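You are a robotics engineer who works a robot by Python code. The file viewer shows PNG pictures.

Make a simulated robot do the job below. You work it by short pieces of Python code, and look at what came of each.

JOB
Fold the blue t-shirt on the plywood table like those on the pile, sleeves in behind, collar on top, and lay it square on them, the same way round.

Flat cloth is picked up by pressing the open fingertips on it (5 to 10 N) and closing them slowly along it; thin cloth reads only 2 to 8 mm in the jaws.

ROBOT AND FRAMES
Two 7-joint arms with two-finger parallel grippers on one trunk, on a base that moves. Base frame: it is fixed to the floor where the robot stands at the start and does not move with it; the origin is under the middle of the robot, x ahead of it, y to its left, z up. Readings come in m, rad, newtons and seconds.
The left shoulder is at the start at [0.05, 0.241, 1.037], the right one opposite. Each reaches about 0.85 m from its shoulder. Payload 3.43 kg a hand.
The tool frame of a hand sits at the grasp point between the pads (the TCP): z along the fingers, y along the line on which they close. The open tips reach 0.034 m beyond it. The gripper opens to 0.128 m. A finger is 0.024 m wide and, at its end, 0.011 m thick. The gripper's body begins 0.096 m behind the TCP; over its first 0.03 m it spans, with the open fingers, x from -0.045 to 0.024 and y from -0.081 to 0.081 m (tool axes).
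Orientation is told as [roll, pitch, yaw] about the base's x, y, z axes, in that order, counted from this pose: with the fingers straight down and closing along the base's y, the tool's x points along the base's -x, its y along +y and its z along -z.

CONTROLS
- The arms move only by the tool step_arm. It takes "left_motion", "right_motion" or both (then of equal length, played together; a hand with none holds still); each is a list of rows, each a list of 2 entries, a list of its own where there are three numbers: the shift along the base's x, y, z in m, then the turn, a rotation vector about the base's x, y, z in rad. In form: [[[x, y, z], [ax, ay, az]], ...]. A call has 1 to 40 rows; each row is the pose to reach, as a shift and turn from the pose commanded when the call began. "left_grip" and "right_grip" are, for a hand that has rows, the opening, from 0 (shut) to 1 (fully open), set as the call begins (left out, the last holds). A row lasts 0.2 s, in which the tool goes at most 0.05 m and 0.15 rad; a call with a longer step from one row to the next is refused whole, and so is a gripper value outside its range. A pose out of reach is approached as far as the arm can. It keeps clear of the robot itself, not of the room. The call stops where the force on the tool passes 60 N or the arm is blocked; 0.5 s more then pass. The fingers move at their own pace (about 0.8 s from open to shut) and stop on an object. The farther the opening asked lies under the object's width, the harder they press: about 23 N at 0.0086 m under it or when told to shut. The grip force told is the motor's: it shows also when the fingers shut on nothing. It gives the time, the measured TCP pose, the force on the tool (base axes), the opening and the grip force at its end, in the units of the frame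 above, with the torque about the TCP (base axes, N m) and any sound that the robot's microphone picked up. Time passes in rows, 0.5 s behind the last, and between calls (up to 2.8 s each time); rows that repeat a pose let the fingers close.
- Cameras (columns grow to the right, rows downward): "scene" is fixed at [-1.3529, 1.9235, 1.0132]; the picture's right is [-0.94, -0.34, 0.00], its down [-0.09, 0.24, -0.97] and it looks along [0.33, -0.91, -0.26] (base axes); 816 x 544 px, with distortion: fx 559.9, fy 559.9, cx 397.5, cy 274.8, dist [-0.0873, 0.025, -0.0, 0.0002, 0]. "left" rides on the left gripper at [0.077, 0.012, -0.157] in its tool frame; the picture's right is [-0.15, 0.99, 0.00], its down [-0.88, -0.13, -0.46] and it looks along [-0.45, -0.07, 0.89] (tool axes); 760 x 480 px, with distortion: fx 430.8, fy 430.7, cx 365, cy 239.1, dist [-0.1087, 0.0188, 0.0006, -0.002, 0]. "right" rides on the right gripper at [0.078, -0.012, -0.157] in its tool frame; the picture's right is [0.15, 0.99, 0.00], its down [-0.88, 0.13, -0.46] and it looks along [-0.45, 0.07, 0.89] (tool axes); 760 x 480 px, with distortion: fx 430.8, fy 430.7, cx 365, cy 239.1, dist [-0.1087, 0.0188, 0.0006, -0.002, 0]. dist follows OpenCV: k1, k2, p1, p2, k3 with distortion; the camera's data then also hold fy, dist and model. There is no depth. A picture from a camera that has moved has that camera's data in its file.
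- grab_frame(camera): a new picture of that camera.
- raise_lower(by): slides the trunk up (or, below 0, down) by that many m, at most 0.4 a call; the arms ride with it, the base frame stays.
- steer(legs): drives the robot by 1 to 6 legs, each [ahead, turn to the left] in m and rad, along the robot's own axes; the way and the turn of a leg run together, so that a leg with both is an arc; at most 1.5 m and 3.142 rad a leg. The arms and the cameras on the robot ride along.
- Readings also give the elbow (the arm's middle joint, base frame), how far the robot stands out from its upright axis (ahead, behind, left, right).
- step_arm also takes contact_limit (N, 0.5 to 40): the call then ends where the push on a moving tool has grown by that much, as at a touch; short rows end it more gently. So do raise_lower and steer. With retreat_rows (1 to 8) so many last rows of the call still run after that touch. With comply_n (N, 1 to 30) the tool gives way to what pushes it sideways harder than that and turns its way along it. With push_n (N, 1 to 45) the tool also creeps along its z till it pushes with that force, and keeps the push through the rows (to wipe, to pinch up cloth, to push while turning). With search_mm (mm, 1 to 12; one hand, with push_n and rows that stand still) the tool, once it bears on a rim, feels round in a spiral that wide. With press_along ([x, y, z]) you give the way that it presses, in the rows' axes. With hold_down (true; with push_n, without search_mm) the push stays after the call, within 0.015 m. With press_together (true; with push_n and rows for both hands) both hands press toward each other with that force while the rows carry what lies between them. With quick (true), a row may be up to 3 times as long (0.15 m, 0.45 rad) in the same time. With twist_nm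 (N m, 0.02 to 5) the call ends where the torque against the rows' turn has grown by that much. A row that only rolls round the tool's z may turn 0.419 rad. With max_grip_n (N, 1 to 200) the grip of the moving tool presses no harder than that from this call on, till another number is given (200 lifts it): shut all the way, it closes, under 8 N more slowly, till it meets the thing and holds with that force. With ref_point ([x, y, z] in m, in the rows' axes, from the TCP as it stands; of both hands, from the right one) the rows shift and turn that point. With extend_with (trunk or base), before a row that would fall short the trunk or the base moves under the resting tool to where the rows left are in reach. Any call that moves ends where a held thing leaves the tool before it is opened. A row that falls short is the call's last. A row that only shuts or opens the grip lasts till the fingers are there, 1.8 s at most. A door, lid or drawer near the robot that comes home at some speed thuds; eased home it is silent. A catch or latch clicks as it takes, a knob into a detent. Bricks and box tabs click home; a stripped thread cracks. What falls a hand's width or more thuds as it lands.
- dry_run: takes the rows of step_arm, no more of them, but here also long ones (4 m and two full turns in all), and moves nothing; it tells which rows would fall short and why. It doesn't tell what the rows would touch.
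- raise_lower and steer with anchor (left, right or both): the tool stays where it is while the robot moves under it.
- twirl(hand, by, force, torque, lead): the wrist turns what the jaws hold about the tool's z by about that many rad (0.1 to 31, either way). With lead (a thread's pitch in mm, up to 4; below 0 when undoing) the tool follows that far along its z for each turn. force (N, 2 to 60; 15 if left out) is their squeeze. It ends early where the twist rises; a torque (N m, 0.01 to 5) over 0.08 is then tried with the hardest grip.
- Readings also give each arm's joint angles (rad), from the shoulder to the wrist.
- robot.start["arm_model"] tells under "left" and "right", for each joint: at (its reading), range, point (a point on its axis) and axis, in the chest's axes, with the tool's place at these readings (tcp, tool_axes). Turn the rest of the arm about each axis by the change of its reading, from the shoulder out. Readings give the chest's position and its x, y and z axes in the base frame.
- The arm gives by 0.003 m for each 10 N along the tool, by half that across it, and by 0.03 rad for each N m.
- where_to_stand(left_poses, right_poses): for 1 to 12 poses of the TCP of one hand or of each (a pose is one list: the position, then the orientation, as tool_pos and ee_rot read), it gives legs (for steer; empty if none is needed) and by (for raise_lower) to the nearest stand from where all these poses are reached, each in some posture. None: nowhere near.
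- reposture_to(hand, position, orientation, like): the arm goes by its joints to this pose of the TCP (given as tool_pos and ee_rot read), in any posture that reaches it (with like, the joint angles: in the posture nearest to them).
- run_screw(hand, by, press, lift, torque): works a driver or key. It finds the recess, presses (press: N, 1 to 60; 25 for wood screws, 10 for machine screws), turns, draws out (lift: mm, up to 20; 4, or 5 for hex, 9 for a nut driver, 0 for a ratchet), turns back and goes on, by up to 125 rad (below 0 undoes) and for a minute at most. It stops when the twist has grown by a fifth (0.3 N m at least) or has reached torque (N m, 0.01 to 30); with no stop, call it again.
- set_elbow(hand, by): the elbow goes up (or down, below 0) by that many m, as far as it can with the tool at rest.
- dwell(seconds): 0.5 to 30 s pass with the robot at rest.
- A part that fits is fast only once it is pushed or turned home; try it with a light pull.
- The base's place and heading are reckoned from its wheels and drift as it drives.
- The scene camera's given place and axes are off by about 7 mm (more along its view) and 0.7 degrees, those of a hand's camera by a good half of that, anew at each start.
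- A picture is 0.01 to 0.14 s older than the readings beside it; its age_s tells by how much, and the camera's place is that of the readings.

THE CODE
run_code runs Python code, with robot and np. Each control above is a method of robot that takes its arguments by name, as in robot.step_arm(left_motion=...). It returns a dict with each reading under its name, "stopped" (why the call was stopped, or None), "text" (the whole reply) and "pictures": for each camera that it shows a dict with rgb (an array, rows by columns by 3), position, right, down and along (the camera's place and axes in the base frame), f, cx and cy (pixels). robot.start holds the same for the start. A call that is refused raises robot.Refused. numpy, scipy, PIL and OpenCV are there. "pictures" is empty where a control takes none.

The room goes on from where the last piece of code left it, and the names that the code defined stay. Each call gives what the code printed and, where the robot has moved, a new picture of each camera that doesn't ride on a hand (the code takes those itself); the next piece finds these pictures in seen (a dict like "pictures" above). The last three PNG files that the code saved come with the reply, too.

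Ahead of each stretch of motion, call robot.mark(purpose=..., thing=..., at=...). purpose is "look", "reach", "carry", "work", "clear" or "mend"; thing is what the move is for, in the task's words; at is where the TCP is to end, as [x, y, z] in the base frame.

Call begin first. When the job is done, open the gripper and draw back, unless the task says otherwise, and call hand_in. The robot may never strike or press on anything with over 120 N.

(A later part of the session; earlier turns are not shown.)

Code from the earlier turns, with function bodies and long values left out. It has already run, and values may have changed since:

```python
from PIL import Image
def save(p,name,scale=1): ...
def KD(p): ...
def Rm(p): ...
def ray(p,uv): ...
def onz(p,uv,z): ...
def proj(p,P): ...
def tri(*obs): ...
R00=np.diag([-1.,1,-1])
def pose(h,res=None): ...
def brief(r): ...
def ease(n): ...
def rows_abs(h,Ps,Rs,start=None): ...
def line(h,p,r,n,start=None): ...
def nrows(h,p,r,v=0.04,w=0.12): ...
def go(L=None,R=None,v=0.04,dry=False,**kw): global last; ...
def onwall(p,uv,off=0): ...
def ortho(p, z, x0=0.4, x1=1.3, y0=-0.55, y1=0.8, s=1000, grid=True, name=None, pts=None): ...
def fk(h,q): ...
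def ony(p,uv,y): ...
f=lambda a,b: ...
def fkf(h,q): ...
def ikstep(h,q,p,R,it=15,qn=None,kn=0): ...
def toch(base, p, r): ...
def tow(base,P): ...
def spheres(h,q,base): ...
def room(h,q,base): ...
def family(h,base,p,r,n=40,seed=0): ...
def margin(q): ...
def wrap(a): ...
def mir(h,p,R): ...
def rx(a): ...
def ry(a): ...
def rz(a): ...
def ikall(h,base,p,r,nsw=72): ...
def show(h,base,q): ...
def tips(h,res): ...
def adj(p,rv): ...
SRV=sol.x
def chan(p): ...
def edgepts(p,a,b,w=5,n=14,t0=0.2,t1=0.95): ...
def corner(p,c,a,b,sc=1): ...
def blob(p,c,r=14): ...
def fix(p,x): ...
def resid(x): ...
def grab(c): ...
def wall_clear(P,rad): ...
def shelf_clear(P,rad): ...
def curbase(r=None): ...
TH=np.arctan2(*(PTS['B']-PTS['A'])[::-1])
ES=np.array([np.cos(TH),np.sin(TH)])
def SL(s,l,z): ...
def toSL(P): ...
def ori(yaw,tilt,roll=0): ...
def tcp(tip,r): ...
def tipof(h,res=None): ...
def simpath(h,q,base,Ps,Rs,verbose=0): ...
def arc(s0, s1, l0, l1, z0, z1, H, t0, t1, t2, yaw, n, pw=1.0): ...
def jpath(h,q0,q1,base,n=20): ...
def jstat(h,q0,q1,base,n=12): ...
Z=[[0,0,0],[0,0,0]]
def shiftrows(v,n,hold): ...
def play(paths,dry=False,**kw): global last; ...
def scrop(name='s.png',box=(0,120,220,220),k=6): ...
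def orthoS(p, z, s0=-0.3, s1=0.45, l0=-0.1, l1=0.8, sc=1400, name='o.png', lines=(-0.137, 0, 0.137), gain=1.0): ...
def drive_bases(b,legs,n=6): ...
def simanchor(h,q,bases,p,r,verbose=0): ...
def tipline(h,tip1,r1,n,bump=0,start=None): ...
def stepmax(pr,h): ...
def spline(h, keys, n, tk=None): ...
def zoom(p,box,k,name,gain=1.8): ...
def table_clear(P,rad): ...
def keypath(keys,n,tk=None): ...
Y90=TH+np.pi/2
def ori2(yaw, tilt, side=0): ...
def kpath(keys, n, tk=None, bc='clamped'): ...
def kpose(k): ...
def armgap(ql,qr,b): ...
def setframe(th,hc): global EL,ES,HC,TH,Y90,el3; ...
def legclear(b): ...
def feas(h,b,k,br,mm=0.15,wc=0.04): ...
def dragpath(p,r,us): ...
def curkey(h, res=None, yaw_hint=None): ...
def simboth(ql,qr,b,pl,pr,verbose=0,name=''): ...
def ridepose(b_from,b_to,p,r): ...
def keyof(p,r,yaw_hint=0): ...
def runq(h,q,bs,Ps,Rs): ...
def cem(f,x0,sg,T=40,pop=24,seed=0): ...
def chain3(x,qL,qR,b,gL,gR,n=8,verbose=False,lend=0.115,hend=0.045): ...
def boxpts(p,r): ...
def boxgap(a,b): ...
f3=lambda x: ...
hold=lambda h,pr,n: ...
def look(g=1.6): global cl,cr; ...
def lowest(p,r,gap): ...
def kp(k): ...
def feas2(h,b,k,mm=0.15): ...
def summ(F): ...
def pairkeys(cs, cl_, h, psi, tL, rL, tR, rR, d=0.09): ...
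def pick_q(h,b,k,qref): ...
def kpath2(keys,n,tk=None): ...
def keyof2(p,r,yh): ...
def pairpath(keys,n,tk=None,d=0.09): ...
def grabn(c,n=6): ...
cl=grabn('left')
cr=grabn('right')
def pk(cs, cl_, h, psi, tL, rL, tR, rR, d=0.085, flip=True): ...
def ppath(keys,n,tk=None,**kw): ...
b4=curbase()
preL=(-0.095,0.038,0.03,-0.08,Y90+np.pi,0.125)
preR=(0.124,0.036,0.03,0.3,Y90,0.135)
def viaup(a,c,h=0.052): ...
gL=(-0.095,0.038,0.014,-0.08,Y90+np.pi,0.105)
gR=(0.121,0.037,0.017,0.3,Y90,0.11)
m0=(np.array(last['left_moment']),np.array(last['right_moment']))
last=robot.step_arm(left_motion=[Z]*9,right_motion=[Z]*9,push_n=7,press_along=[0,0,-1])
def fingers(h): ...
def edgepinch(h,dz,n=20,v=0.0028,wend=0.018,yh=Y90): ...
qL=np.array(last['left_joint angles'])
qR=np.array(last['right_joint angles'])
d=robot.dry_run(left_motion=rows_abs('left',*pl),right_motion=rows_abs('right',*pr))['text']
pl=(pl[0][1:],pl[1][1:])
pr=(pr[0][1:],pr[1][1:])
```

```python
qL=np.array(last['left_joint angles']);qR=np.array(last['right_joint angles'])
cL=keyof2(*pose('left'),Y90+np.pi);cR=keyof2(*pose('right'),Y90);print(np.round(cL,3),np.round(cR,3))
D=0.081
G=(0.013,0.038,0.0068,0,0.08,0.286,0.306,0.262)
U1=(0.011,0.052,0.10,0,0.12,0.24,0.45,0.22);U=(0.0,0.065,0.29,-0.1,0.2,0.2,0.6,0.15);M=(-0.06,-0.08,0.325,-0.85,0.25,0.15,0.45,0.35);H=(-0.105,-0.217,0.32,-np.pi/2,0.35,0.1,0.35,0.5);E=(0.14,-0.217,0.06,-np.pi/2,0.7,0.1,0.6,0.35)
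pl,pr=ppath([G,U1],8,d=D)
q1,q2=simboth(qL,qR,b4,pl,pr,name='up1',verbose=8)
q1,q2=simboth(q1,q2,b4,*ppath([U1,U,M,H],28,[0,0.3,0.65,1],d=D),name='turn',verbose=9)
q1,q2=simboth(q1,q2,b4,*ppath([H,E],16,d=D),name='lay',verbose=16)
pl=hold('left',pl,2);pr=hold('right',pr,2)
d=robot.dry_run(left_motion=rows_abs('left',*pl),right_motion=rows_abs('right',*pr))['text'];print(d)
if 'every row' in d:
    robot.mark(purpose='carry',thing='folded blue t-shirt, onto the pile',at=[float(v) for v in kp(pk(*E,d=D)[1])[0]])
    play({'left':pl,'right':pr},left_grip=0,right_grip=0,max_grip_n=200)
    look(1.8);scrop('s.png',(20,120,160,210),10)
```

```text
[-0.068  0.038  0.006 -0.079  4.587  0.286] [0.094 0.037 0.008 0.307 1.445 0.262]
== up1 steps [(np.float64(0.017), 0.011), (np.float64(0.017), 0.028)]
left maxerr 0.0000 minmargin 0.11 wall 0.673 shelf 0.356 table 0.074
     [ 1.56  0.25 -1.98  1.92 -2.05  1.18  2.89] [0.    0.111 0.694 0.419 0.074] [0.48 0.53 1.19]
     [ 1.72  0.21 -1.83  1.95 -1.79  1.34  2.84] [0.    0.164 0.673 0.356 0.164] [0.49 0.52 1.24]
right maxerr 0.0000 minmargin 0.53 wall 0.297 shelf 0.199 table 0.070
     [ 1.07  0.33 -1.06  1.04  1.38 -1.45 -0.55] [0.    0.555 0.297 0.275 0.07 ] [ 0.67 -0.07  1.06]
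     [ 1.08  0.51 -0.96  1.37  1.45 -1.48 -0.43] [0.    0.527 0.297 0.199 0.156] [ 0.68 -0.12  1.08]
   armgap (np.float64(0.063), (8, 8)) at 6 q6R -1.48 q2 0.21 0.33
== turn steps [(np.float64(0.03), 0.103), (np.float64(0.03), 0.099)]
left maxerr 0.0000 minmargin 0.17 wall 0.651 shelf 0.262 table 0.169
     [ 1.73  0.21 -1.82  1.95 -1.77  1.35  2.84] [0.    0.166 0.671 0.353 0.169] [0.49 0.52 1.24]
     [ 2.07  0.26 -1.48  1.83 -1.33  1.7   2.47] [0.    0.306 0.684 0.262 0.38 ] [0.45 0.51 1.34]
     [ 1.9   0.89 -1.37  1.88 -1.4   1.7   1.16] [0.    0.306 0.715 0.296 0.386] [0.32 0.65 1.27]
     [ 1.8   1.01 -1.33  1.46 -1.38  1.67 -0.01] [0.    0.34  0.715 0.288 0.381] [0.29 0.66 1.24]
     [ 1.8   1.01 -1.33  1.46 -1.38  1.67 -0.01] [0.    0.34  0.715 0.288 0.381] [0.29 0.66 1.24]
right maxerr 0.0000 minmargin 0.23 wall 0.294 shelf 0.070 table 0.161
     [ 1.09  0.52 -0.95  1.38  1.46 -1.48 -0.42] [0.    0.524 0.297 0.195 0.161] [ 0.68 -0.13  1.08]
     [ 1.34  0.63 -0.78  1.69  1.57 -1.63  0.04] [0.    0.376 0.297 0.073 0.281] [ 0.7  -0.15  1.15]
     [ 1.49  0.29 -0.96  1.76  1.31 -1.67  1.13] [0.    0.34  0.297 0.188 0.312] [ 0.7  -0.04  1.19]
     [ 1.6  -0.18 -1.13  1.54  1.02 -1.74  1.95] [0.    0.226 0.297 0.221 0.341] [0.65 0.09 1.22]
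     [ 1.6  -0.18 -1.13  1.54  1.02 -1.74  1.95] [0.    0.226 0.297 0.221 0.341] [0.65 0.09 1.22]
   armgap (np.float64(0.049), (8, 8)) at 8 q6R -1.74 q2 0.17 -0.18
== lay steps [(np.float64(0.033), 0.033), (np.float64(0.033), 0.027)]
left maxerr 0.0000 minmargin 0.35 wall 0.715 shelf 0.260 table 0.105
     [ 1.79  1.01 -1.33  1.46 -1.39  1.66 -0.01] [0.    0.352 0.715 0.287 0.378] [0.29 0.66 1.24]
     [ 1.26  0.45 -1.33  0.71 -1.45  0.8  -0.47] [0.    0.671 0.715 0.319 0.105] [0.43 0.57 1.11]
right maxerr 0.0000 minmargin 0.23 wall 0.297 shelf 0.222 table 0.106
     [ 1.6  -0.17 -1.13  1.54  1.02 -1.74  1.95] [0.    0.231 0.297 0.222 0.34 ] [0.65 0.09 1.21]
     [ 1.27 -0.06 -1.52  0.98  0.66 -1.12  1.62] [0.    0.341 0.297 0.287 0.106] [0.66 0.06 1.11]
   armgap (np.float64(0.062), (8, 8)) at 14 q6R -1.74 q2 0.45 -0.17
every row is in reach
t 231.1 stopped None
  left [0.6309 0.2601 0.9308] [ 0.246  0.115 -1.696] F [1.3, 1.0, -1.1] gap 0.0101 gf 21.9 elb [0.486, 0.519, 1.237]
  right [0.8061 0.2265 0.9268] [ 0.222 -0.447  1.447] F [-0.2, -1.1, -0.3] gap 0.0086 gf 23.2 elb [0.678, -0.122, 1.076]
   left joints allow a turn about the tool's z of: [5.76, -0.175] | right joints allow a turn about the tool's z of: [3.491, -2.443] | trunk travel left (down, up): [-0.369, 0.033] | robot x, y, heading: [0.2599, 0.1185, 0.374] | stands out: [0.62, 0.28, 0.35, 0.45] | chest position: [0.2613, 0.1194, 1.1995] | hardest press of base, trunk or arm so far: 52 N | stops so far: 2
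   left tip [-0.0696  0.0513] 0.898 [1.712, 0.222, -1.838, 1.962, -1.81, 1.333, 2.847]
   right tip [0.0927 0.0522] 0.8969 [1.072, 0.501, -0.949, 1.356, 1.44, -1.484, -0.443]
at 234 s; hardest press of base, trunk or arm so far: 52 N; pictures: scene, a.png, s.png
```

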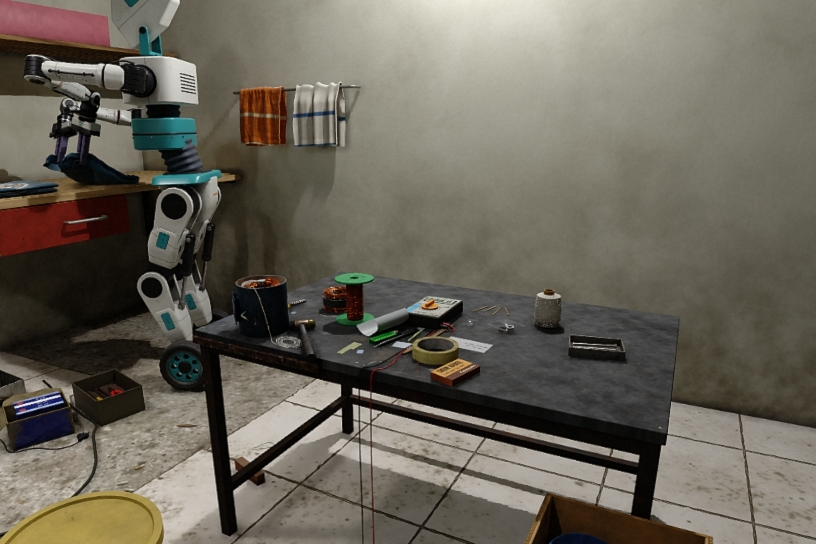

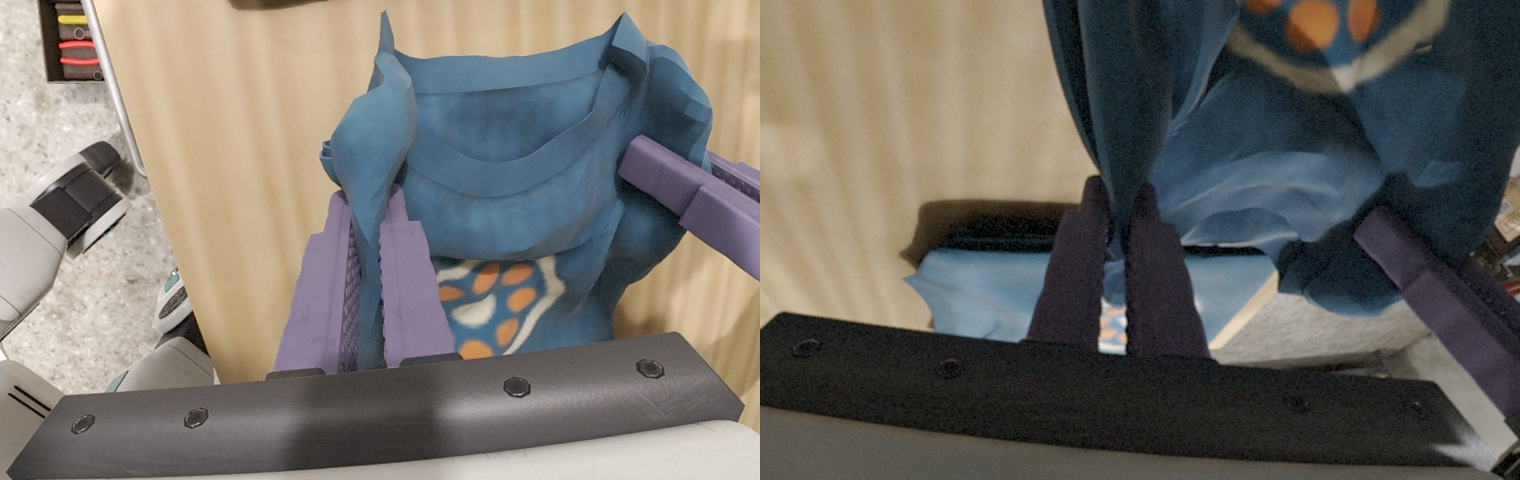

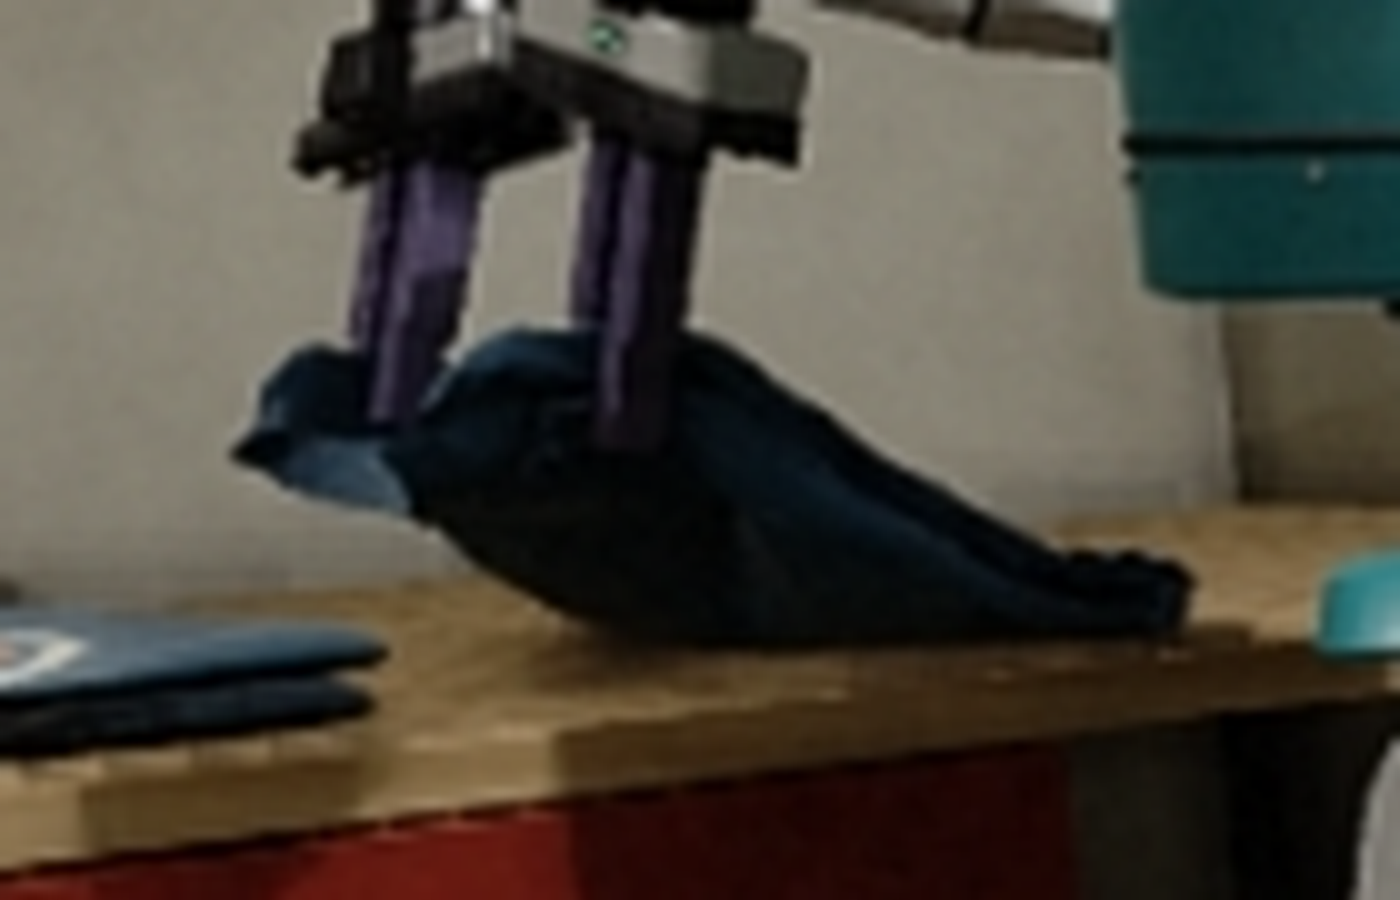

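```python
qL=np.array(last['left_joint angles']);qR=np.array(last['right_joint angles'])
U=(0.0,0.06,0.29,-0.08,0.22,0.2,0.62,0.15);M=(-0.055,-0.07,0.335,-0.85,0.3,0.15,0.5,0.35);H=(-0.10,-0.217,0.33,-np.pi/2,0.4,0.1,0.42,0.5)
pl,pr=ppath([U1,U,M,H],32,[0,0.3,0.65,1],d=D)
simboth(qL,qR,b4,pl,pr,name='turn',verbose=8);print(stepmax(pl,'left'),stepmax(pr,'right'),min(boxgap((p,r),(p2,r2)) for p,r,p2,r2 in zip(*pl,*pr)))
d=robot.dry_run(left_motion=rows_abs('left',*pl),right_motion=rows_abs('right',*pr))['text'];print(d)
```

```text
== turn steps [(np.float64(0.026), 0.091), (np.float64(0.026), 0.085)]
left maxerr 0.0000 minmargin 0.17 wall 0.651 shelf 0.261 table 0.168
     [ 1.73  0.21 -1.82  1.95 -1.78  1.35  2.84] [0.    0.166 0.672 0.354 0.168] [0.49 0.52 1.24]
     [ 2.02  0.18 -1.54  1.84 -1.39  1.65  2.64] [0.    0.355 0.656 0.268 0.341] [0.46 0.5  1.33]
     [ 2.04  0.55 -1.4   1.93 -1.36  1.75  1.94] [0.    0.257 0.715 0.289 0.405] [0.39 0.59 1.32]
     [ 1.86  1.   -1.34  1.77 -1.43  1.65  0.64] [0.    0.359 0.715 0.294 0.391] [0.29 0.66 1.25]
     [ 1.8   1.03 -1.31  1.48 -1.38  1.64 -0.01] [0.    0.371 0.715 0.292 0.389] [0.28 0.66 1.24]
right maxerr 0.0000 minmargin 0.21 wall 0.296 shelf 0.069 table 0.159
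     [ 1.08  0.51 -0.94  1.38  1.45 -1.49 -0.43] [0.    0.516 0.297 0.196 0.159] [ 0.68 -0.12  1.08]
     [ 1.25  0.63 -0.77  1.64  1.56 -1.6  -0.15] [0.    0.412 0.296 0.074 0.258] [ 0.69 -0.16  1.13]
     [ 1.43  0.51 -0.82  1.77  1.46 -1.65  0.54] [0.    0.352 0.297 0.129 0.299] [ 0.7  -0.12  1.17]
     [ 1.54  0.12 -1.03  1.77  1.14 -1.72  1.54] [0.    0.286 0.297 0.192 0.324] [0.69 0.01 1.2 ]
     [ 1.62 -0.19 -1.13  1.54  0.97 -1.78  1.93] [0.    0.208 0.297 0.222 0.342] [0.65 0.09 1.22]
   armgap (np.float64(0.049), (8, 8)) at 9 q6R -1.78 q2 0.17 -0.19
(np.float64(0.026), 0.091) (np.float64(0.026), 0.085) 0.0477
every row is in reach
at 237 s; hardest press of base, trunk or arm so far: 52 N; pictures: scene
```

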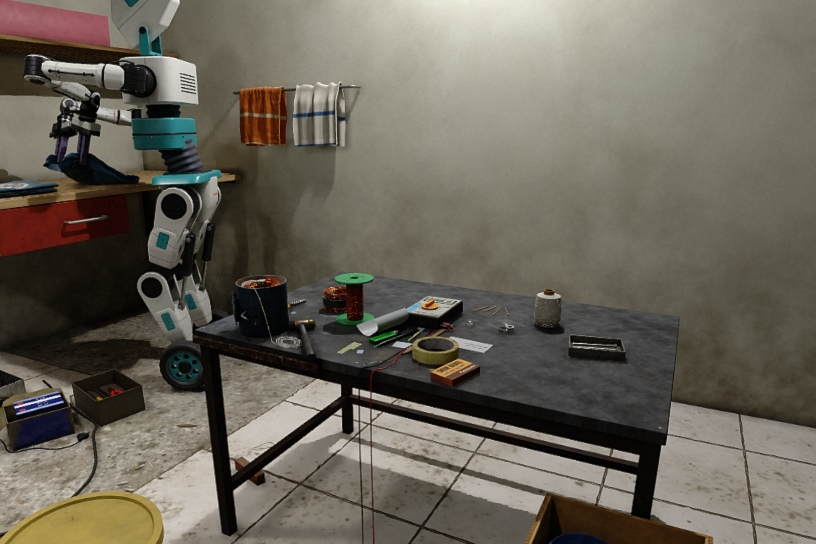

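```python
play({'left':pl,'right':pr})
look(1.7);scrop('s.png',(0,80,150,215),8)
```

```text
t 247.2 stopped None
  left [0.6408 0.6182 1.1621] [0.093 0.405 3.014] F [-0.3, -0.6, -1.0] gap 0.0097 gf 20.0 elb [0.283, 0.663, 1.243]
  right [0.6179 0.4381 1.1577] [ 0.501 -0.424 -0.122] F [1.6, 1.4, -0.1] gap 0.0082 gf 23.5 elb [0.649, 0.088, 1.235]
   left joints allow a turn about the tool's z of: [2.967, -2.967] | right joints allow a turn about the tool's z of: [1.222, -5.061] | trunk travel left (down, up): [-0.369, 0.033] | robot x, y, heading: [0.2599, 0.1185, 0.374] | stands out: [0.56, 0.28, 0.56, 0.3] | chest position: [0.2614, 0.1197, 1.1976] | hardest press of base, trunk or arm so far: 52 N | stops so far: 2
   left tip [-0.0993 -0.2983] 1.131 [1.805, 1.04, -1.316, 1.492, -1.382, 1.628, -0.003]
   right tip [-0.1007 -0.1363] 1.1305 [1.669, -0.173, -1.18, 1.543, 1.033, -1.724, 1.965]
at 250 s; hardest press of base, trunk or arm so far: 52 N; pictures: scene, a.png, s.png
```

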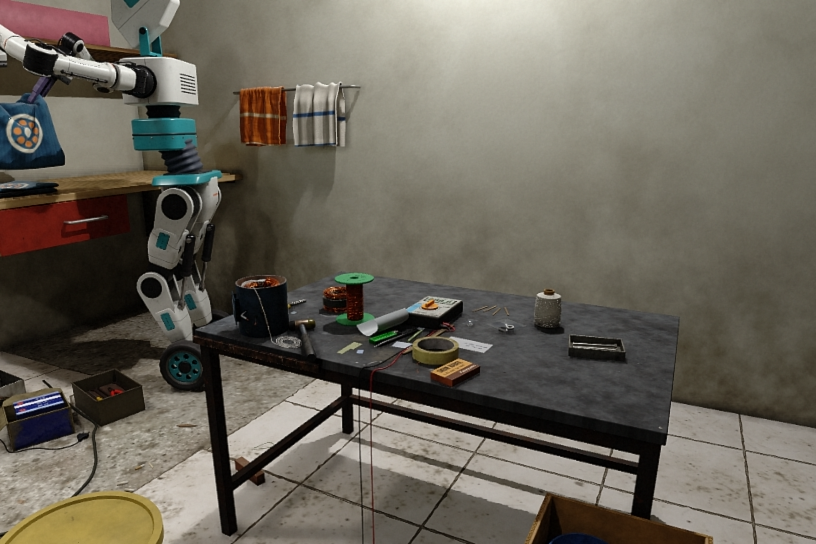

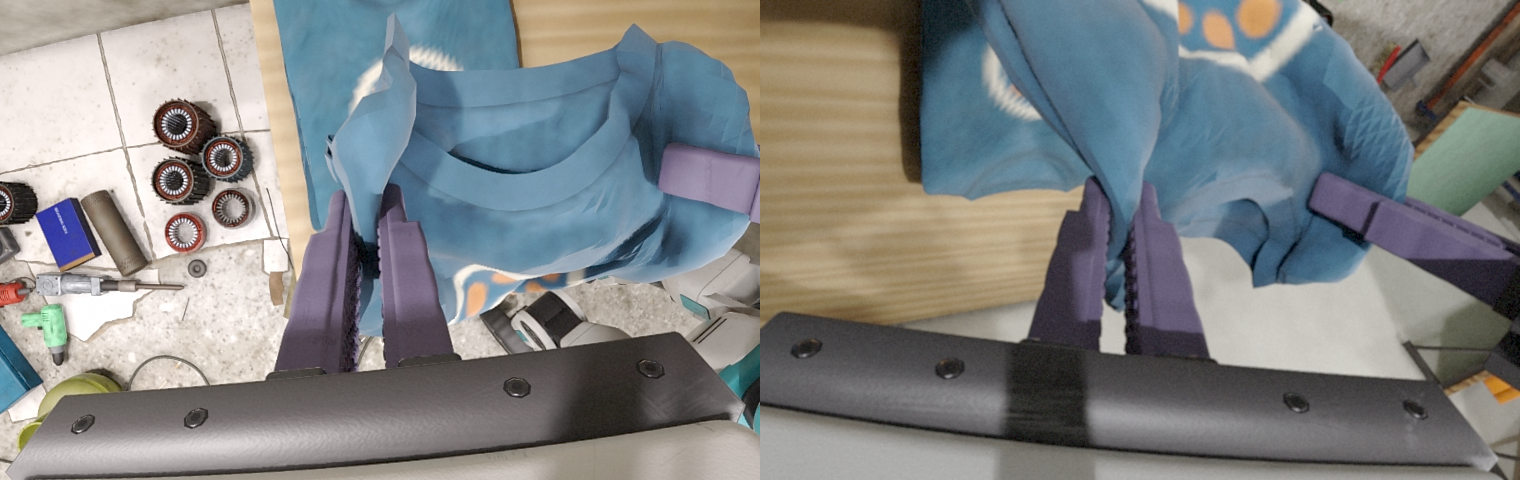

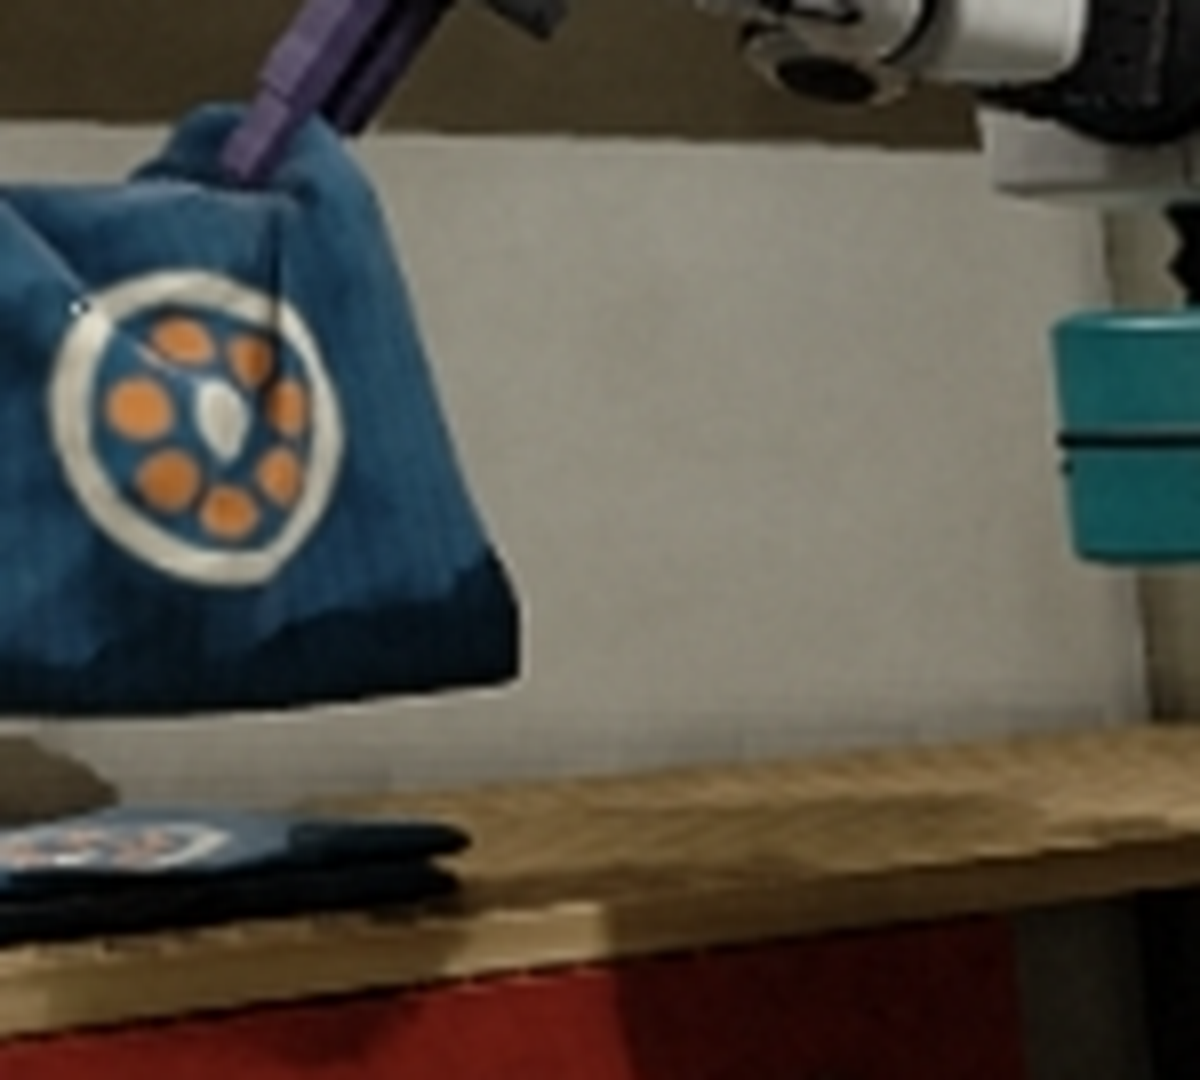

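```python
pic_h=(cl,cr)
sc=adj(robot.grab_frame(camera='scene')['pictures']['scene'],SRV);sc_h=sc
S8=lambda x,y:(x/8-0.5,80+y/8-0.5)
for n,a,b_ in(('top dot',S8(183,341),(458,30)),('top-left dot',S8(140,408),(497,17)),('top-right dot',S8(250,358),(425,17))):
    X,e=tri((sc,a),(cr,b_));print(n,toSL(X).round(3),X[2].round(3),e)
print('pile corner predicted px',proj(sc,SL(-0.119,-0.084,0.823)),'seen',S8(470,843))
for s_ in(-0.12,-0.14,-0.16,-0.18):
    o,d_=ray(sc,S8(520,678));d_=d_[0];t=((s_-toSL(o)[0][0])/(d_[:2]@ES));X=o+t*d_;print(s_,toSL(X).round(3),X[2].round(3))
A=orthoS(cl,0.826,s0=-0.2,s1=0.3,l0=-0.45,l1=0.0,sc=1600,name=None,gain=1.4,lines=(-0.12,0.2));B_=orthoS(cr,0.826,s0=-0.2,s1=0.3,l0=-0.45,l1=0.0,sc=1600,name=None,gain=1.7,lines=(-0.12,0.2))
Image.fromarray(np.hstack([A,B_])).save('o.png')
```

```text
top dot [[-0.16  -0.207]] 1.063 [0.0006, 0.0006]
top-left dot [[-0.168 -0.241]] 1.04 [0.0088, 0.0088]
top-right dot [[-0.163 -0.182]] 1.057 [0.0041, 0.0041]
pile corner predicted px [[ 57.6324 185.8833]] seen (58.25, 184.875)
-0.12 [[-0.12  -0.045]] 0.903
-0.14 [[-0.14  -0.057]] 0.904
-0.16 [[-0.16  -0.069]] 0.905
-0.18 [[-0.18  -0.081]] 0.906
at 253 s; hardest press of base, trunk or arm so far: 52 N; pictures: o.png
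```

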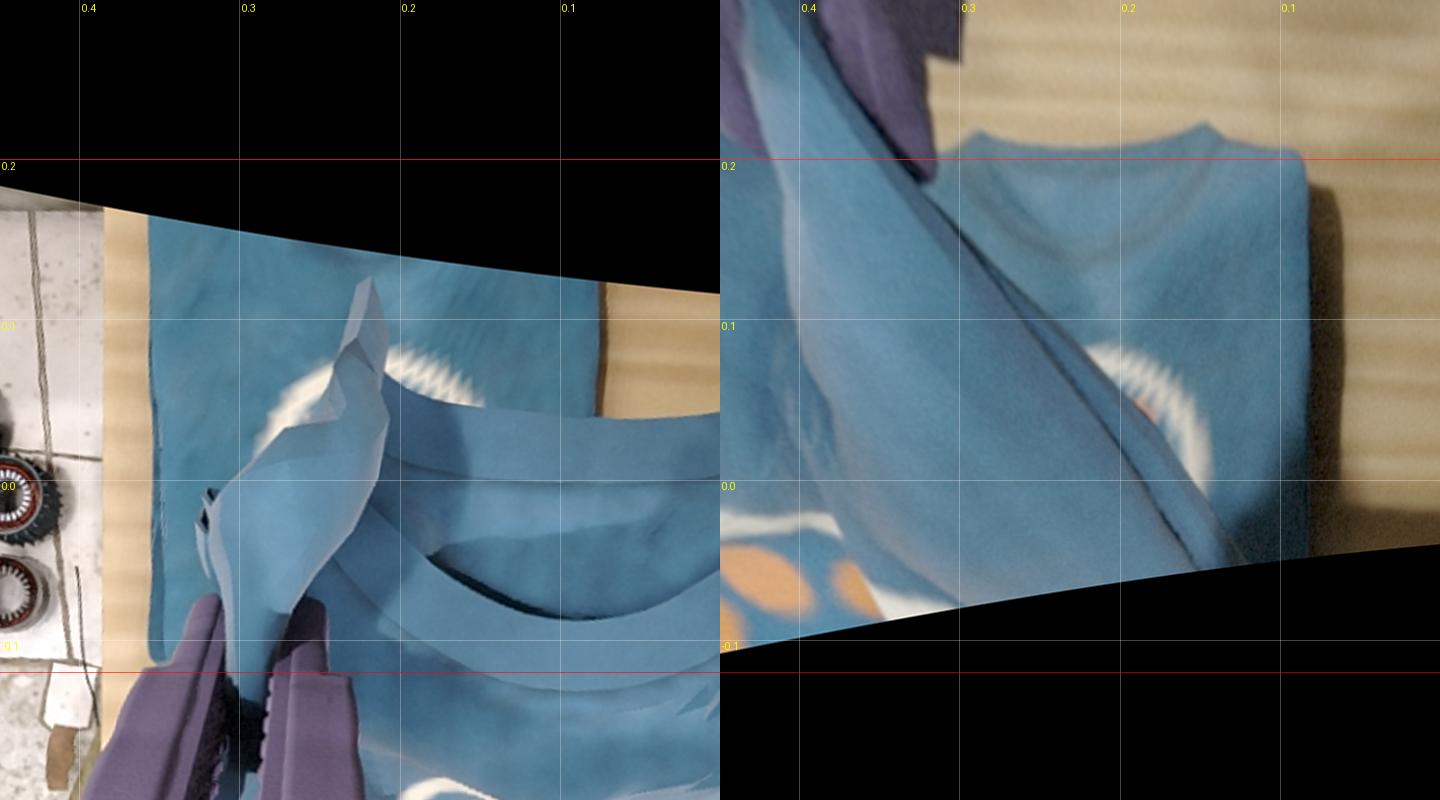

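```python
qL=np.array(last['left_joint angles']);qR=np.array(last['right_joint angles'])
T=(-0.054,-0.2165,0.268,-np.pi/2,0.42,0.12,0.44,0.42)
pl,pr=ppath([H,T],9,d=D)
simboth(qL,qR,b4,pl,pr,name='touch',verbose=9)
d=robot.dry_run(left_motion=rows_abs('left',*pl),right_motion=rows_abs('right',*pr))['text'];print(d)
if 'every row' in d:
    play({'left':pl,'right':pr})
    look(1.7);scrop('s.png',(0,100,100,205),10)
```

```text
== touch steps [(np.float64(0.013), 0.005), (np.float64(0.013), 0.014)]
left maxerr 0.0000 minmargin 0.38 wall 0.715 shelf 0.266 table 0.326
     [ 1.8   1.03 -1.32  1.48 -1.38  1.63 -0.01] [0.    0.38  0.715 0.291 0.387] [0.28 0.66 1.24]
     [ 1.68  0.97 -1.36  1.42 -1.42  1.46 -0.05] [0.    0.544 0.715 0.266 0.326] [0.31 0.66 1.22]
right maxerr 0.0000 minmargin 0.23 wall 0.297 shelf 0.212 table 0.319
     [ 1.67 -0.17 -1.18  1.54  1.03 -1.72  1.96] [0.    0.233 0.297 0.212 0.342] [0.65 0.09 1.23]
     [ 1.58 -0.13 -1.28  1.48  0.98 -1.66  1.9 ] [0.    0.275 0.297 0.218 0.319] [0.66 0.08 1.21]
   armgap (np.float64(0.073), (8, 8)) at 7 q6R -1.72 q2 0.97 -0.17
every row is in reach
t 256.2 stopped None
  left [0.6846 0.612  1.0996] [0.119 0.419 3.023] F [-0.3, 0.9, 1.0] gap 0.0097 gf 20.8 elb [0.307, 0.66, 1.221]
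  right [0.6636 0.434  1.0975] [ 0.419 -0.438 -0.133] F [2.1, 0.9, -1.3] gap 0.0082 gf 23.0 elb [0.657, 0.08, 1.2049]
   left joints allow a turn about the tool's z of: [2.967, -2.967] | right joints allow a turn about the tool's z of: [1.222, -5.061] | trunk travel left (down, up): [-0.369, 0.033] | robot x, y, heading: [0.2599, 0.1185, 0.374] | stands out: [0.6, 0.28, 0.55, 0.3] | chest position: [0.2614, 0.1195, 1.1976] | hardest press of base, trunk or arm so far: 52 N | stops so far: 2
   left tip [-0.0547 -0.2969] 1.0688 [1.672, 0.976, -1.346, 1.438, -1.428, 1.468, -0.028]
   right tip [-0.0538 -0.1353] 1.0694 [1.578, -0.136, -1.272, 1.48, 0.974, -1.672, 1.904]
at 257 s; hardest press of base, trunk or arm so far: 52 N; pictures: scene, a.png, s.png
```

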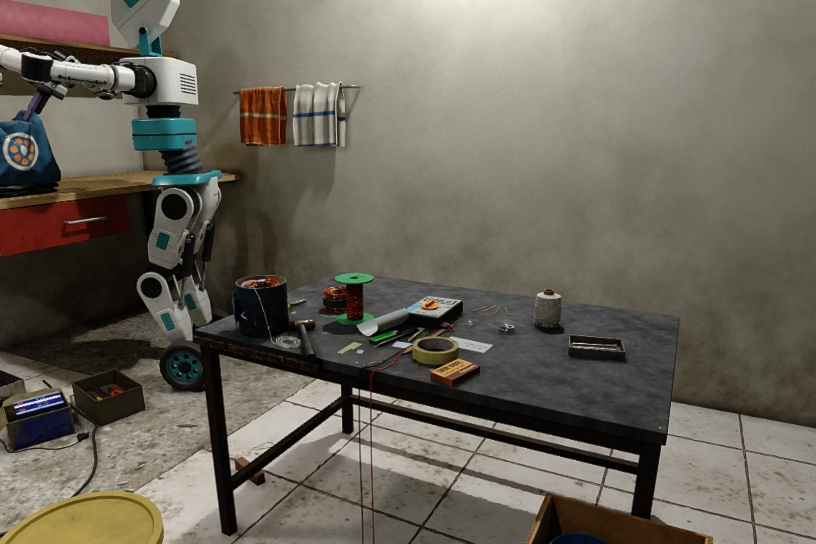

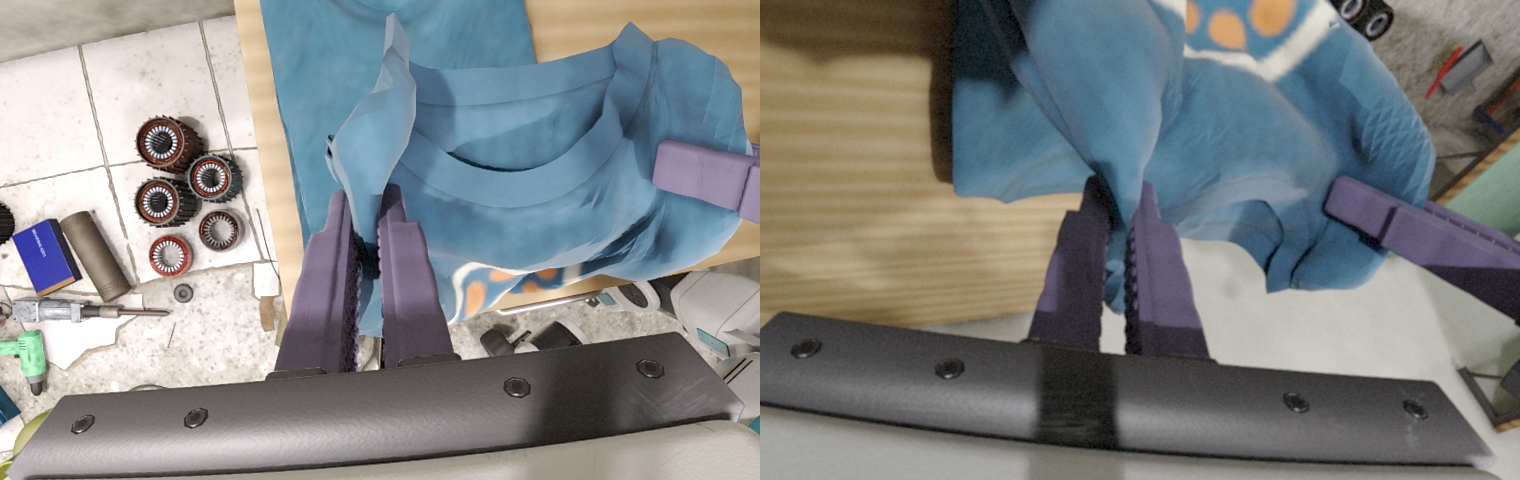

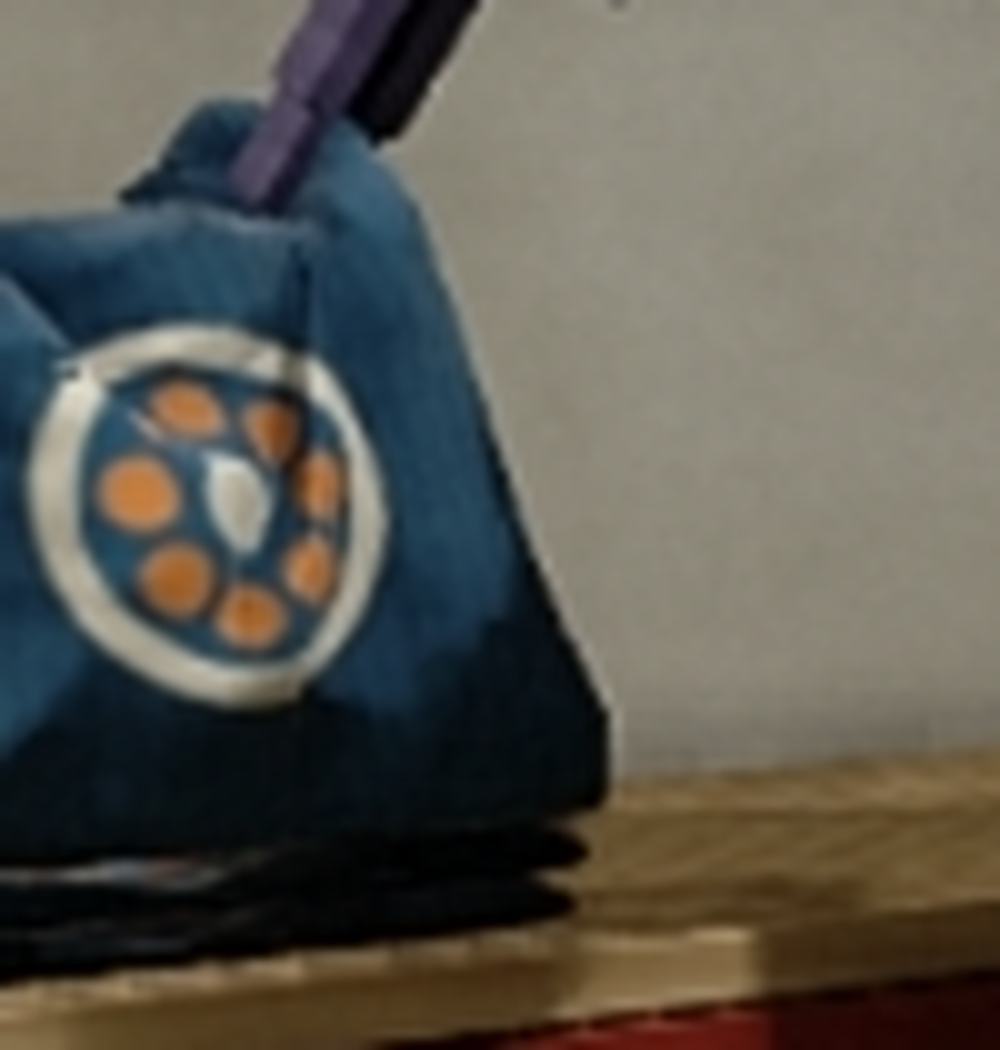

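```python
qL=np.array(last['left_joint angles']);qR=np.array(last['right_joint angles'])
T2=(-0.043,-0.2165,0.247,-np.pi/2,0.44,0.12,0.45,0.4);MD=(0.05,-0.2165,0.17,-np.pi/2,0.55,0.13,0.5,0.34);E1=(0.125,-0.2165,0.075,-np.pi/2,0.66,0.14,0.55,0.32)
pl,pr=ppath([T,T2,MD,E1],20,[0,0.2,0.58,1],d=D)
simboth(qL,qR,b4,pl,pr,name='lay',verbose=20)
print([tuple(np.round(np.array(keyof2(p,r,TH))[[0,2]],3)) for p,r in zip(*pr)][::2])
d=robot.dry_run(left_motion=rows_abs('left',*pl),right_motion=rows_abs('right',*pr))['text'];print(d)
if 'every row' in d:
    play({'left':pl,'right':pr})
    look(1.7);scrop('s.png',(0,140,100,205),12)
    A=orthoS(cl,0.83,s0=-0.2,s1=0.3,l0=-0.45,l1=0.0,sc=1600,name=None,gain=1.4,lines=(-0.12,0.2));B_=orthoS(cr,0.83,s0=-0.2,s1=0.3,l0=-0.45,l1=0.0,sc=1600,name=None,gain=1.7,lines=(-0.12,0.2))
    Image.fromarray(np.hstack([A,B_])).save('o.png')
```

```text
== lay steps [(np.float64(0.02), 0.019), (np.float64(0.02), 0.011)]
left maxerr 0.0000 minmargin 0.54 wall 0.715 shelf 0.253 table 0.122
     [ 1.67  0.97 -1.35  1.42 -1.43  1.46 -0.05] [0.    0.545 0.715 0.266 0.324] [0.31 0.66 1.22]
     [ 1.29  0.49 -1.33  0.74 -1.43  0.89 -0.47] [0.    0.705 0.715 0.306 0.122] [0.43 0.58 1.12]
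right maxerr 0.0000 minmargin 0.27 wall 0.297 shelf 0.221 table 0.124
     [ 1.57 -0.13 -1.28  1.48  0.97 -1.67  1.9 ] [0.    0.273 0.297 0.221 0.317] [0.66 0.08 1.2 ]
     [ 1.32 -0.08 -1.52  1.    0.76 -1.19  1.62] [0.    0.326 0.297 0.274 0.124] [0.66 0.06 1.12]
   armgap (np.float64(0.063), (8, 8)) at 11 q6R -1.67 q2 0.49 -0.13
[(np.float64(-0.054), np.float64(0.266)), (np.float64(-0.048), np.float64(0.255)), (np.float64(-0.035), np.float64(0.239)), (np.float64(-0.014), np.float64(0.222)), (np.float64(0.013), np.float64(0.202)), (np.float64(0.041), np.float64(0.178)), (np.float64(0.069), np.float64(0.149)), (np.float64(0.094), np.float64(0.119)), (np.float64(0.113), np.float64(0.093)), (np.float64(0.124), np.float64(0.077))]
every row is in reach
t 261.1 stopped None
  left [0.8564 0.592  0.9027] [0.138 0.66  3.014] F [0.4, 0.1, 0.9] gap 0.0097 gf 20.0 elb [0.426, 0.583, 1.124]
  right [0.8375 0.4158 0.9035] [ 0.323 -0.546 -0.124] F [0.7, 0.9, 0.0] gap 0.008 gf 22.8 elb [0.657, 0.062, 1.121]
   left joints allow a turn about the tool's z of: [2.443, -3.491] | right joints allow a turn about the tool's z of: [1.745, -4.712] | trunk travel left (down, up): [-0.369, 0.033] | robot x, y, heading: [0.2599, 0.1185, 0.374] | stands out: [0.76, 0.28, 0.44, 0.3] | chest position: [0.2612, 0.1195, 1.1987] | hardest press of base, trunk or arm so far: 52 N | stops so far: 2
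   left tip [ 0.1252 -0.2977] 0.8761 [1.283, 0.497, -1.312, 0.752, -1.447, 0.892, -0.464]
   right tip [ 0.1245 -0.136 ] 0.8759 [1.312, -0.079, -1.51, 0.997, 0.75, -1.187, 1.613]
at 264 s; hardest press of base, trunk or arm so far: 52 N; pictures: scene, a.png, s.png, o.png
```

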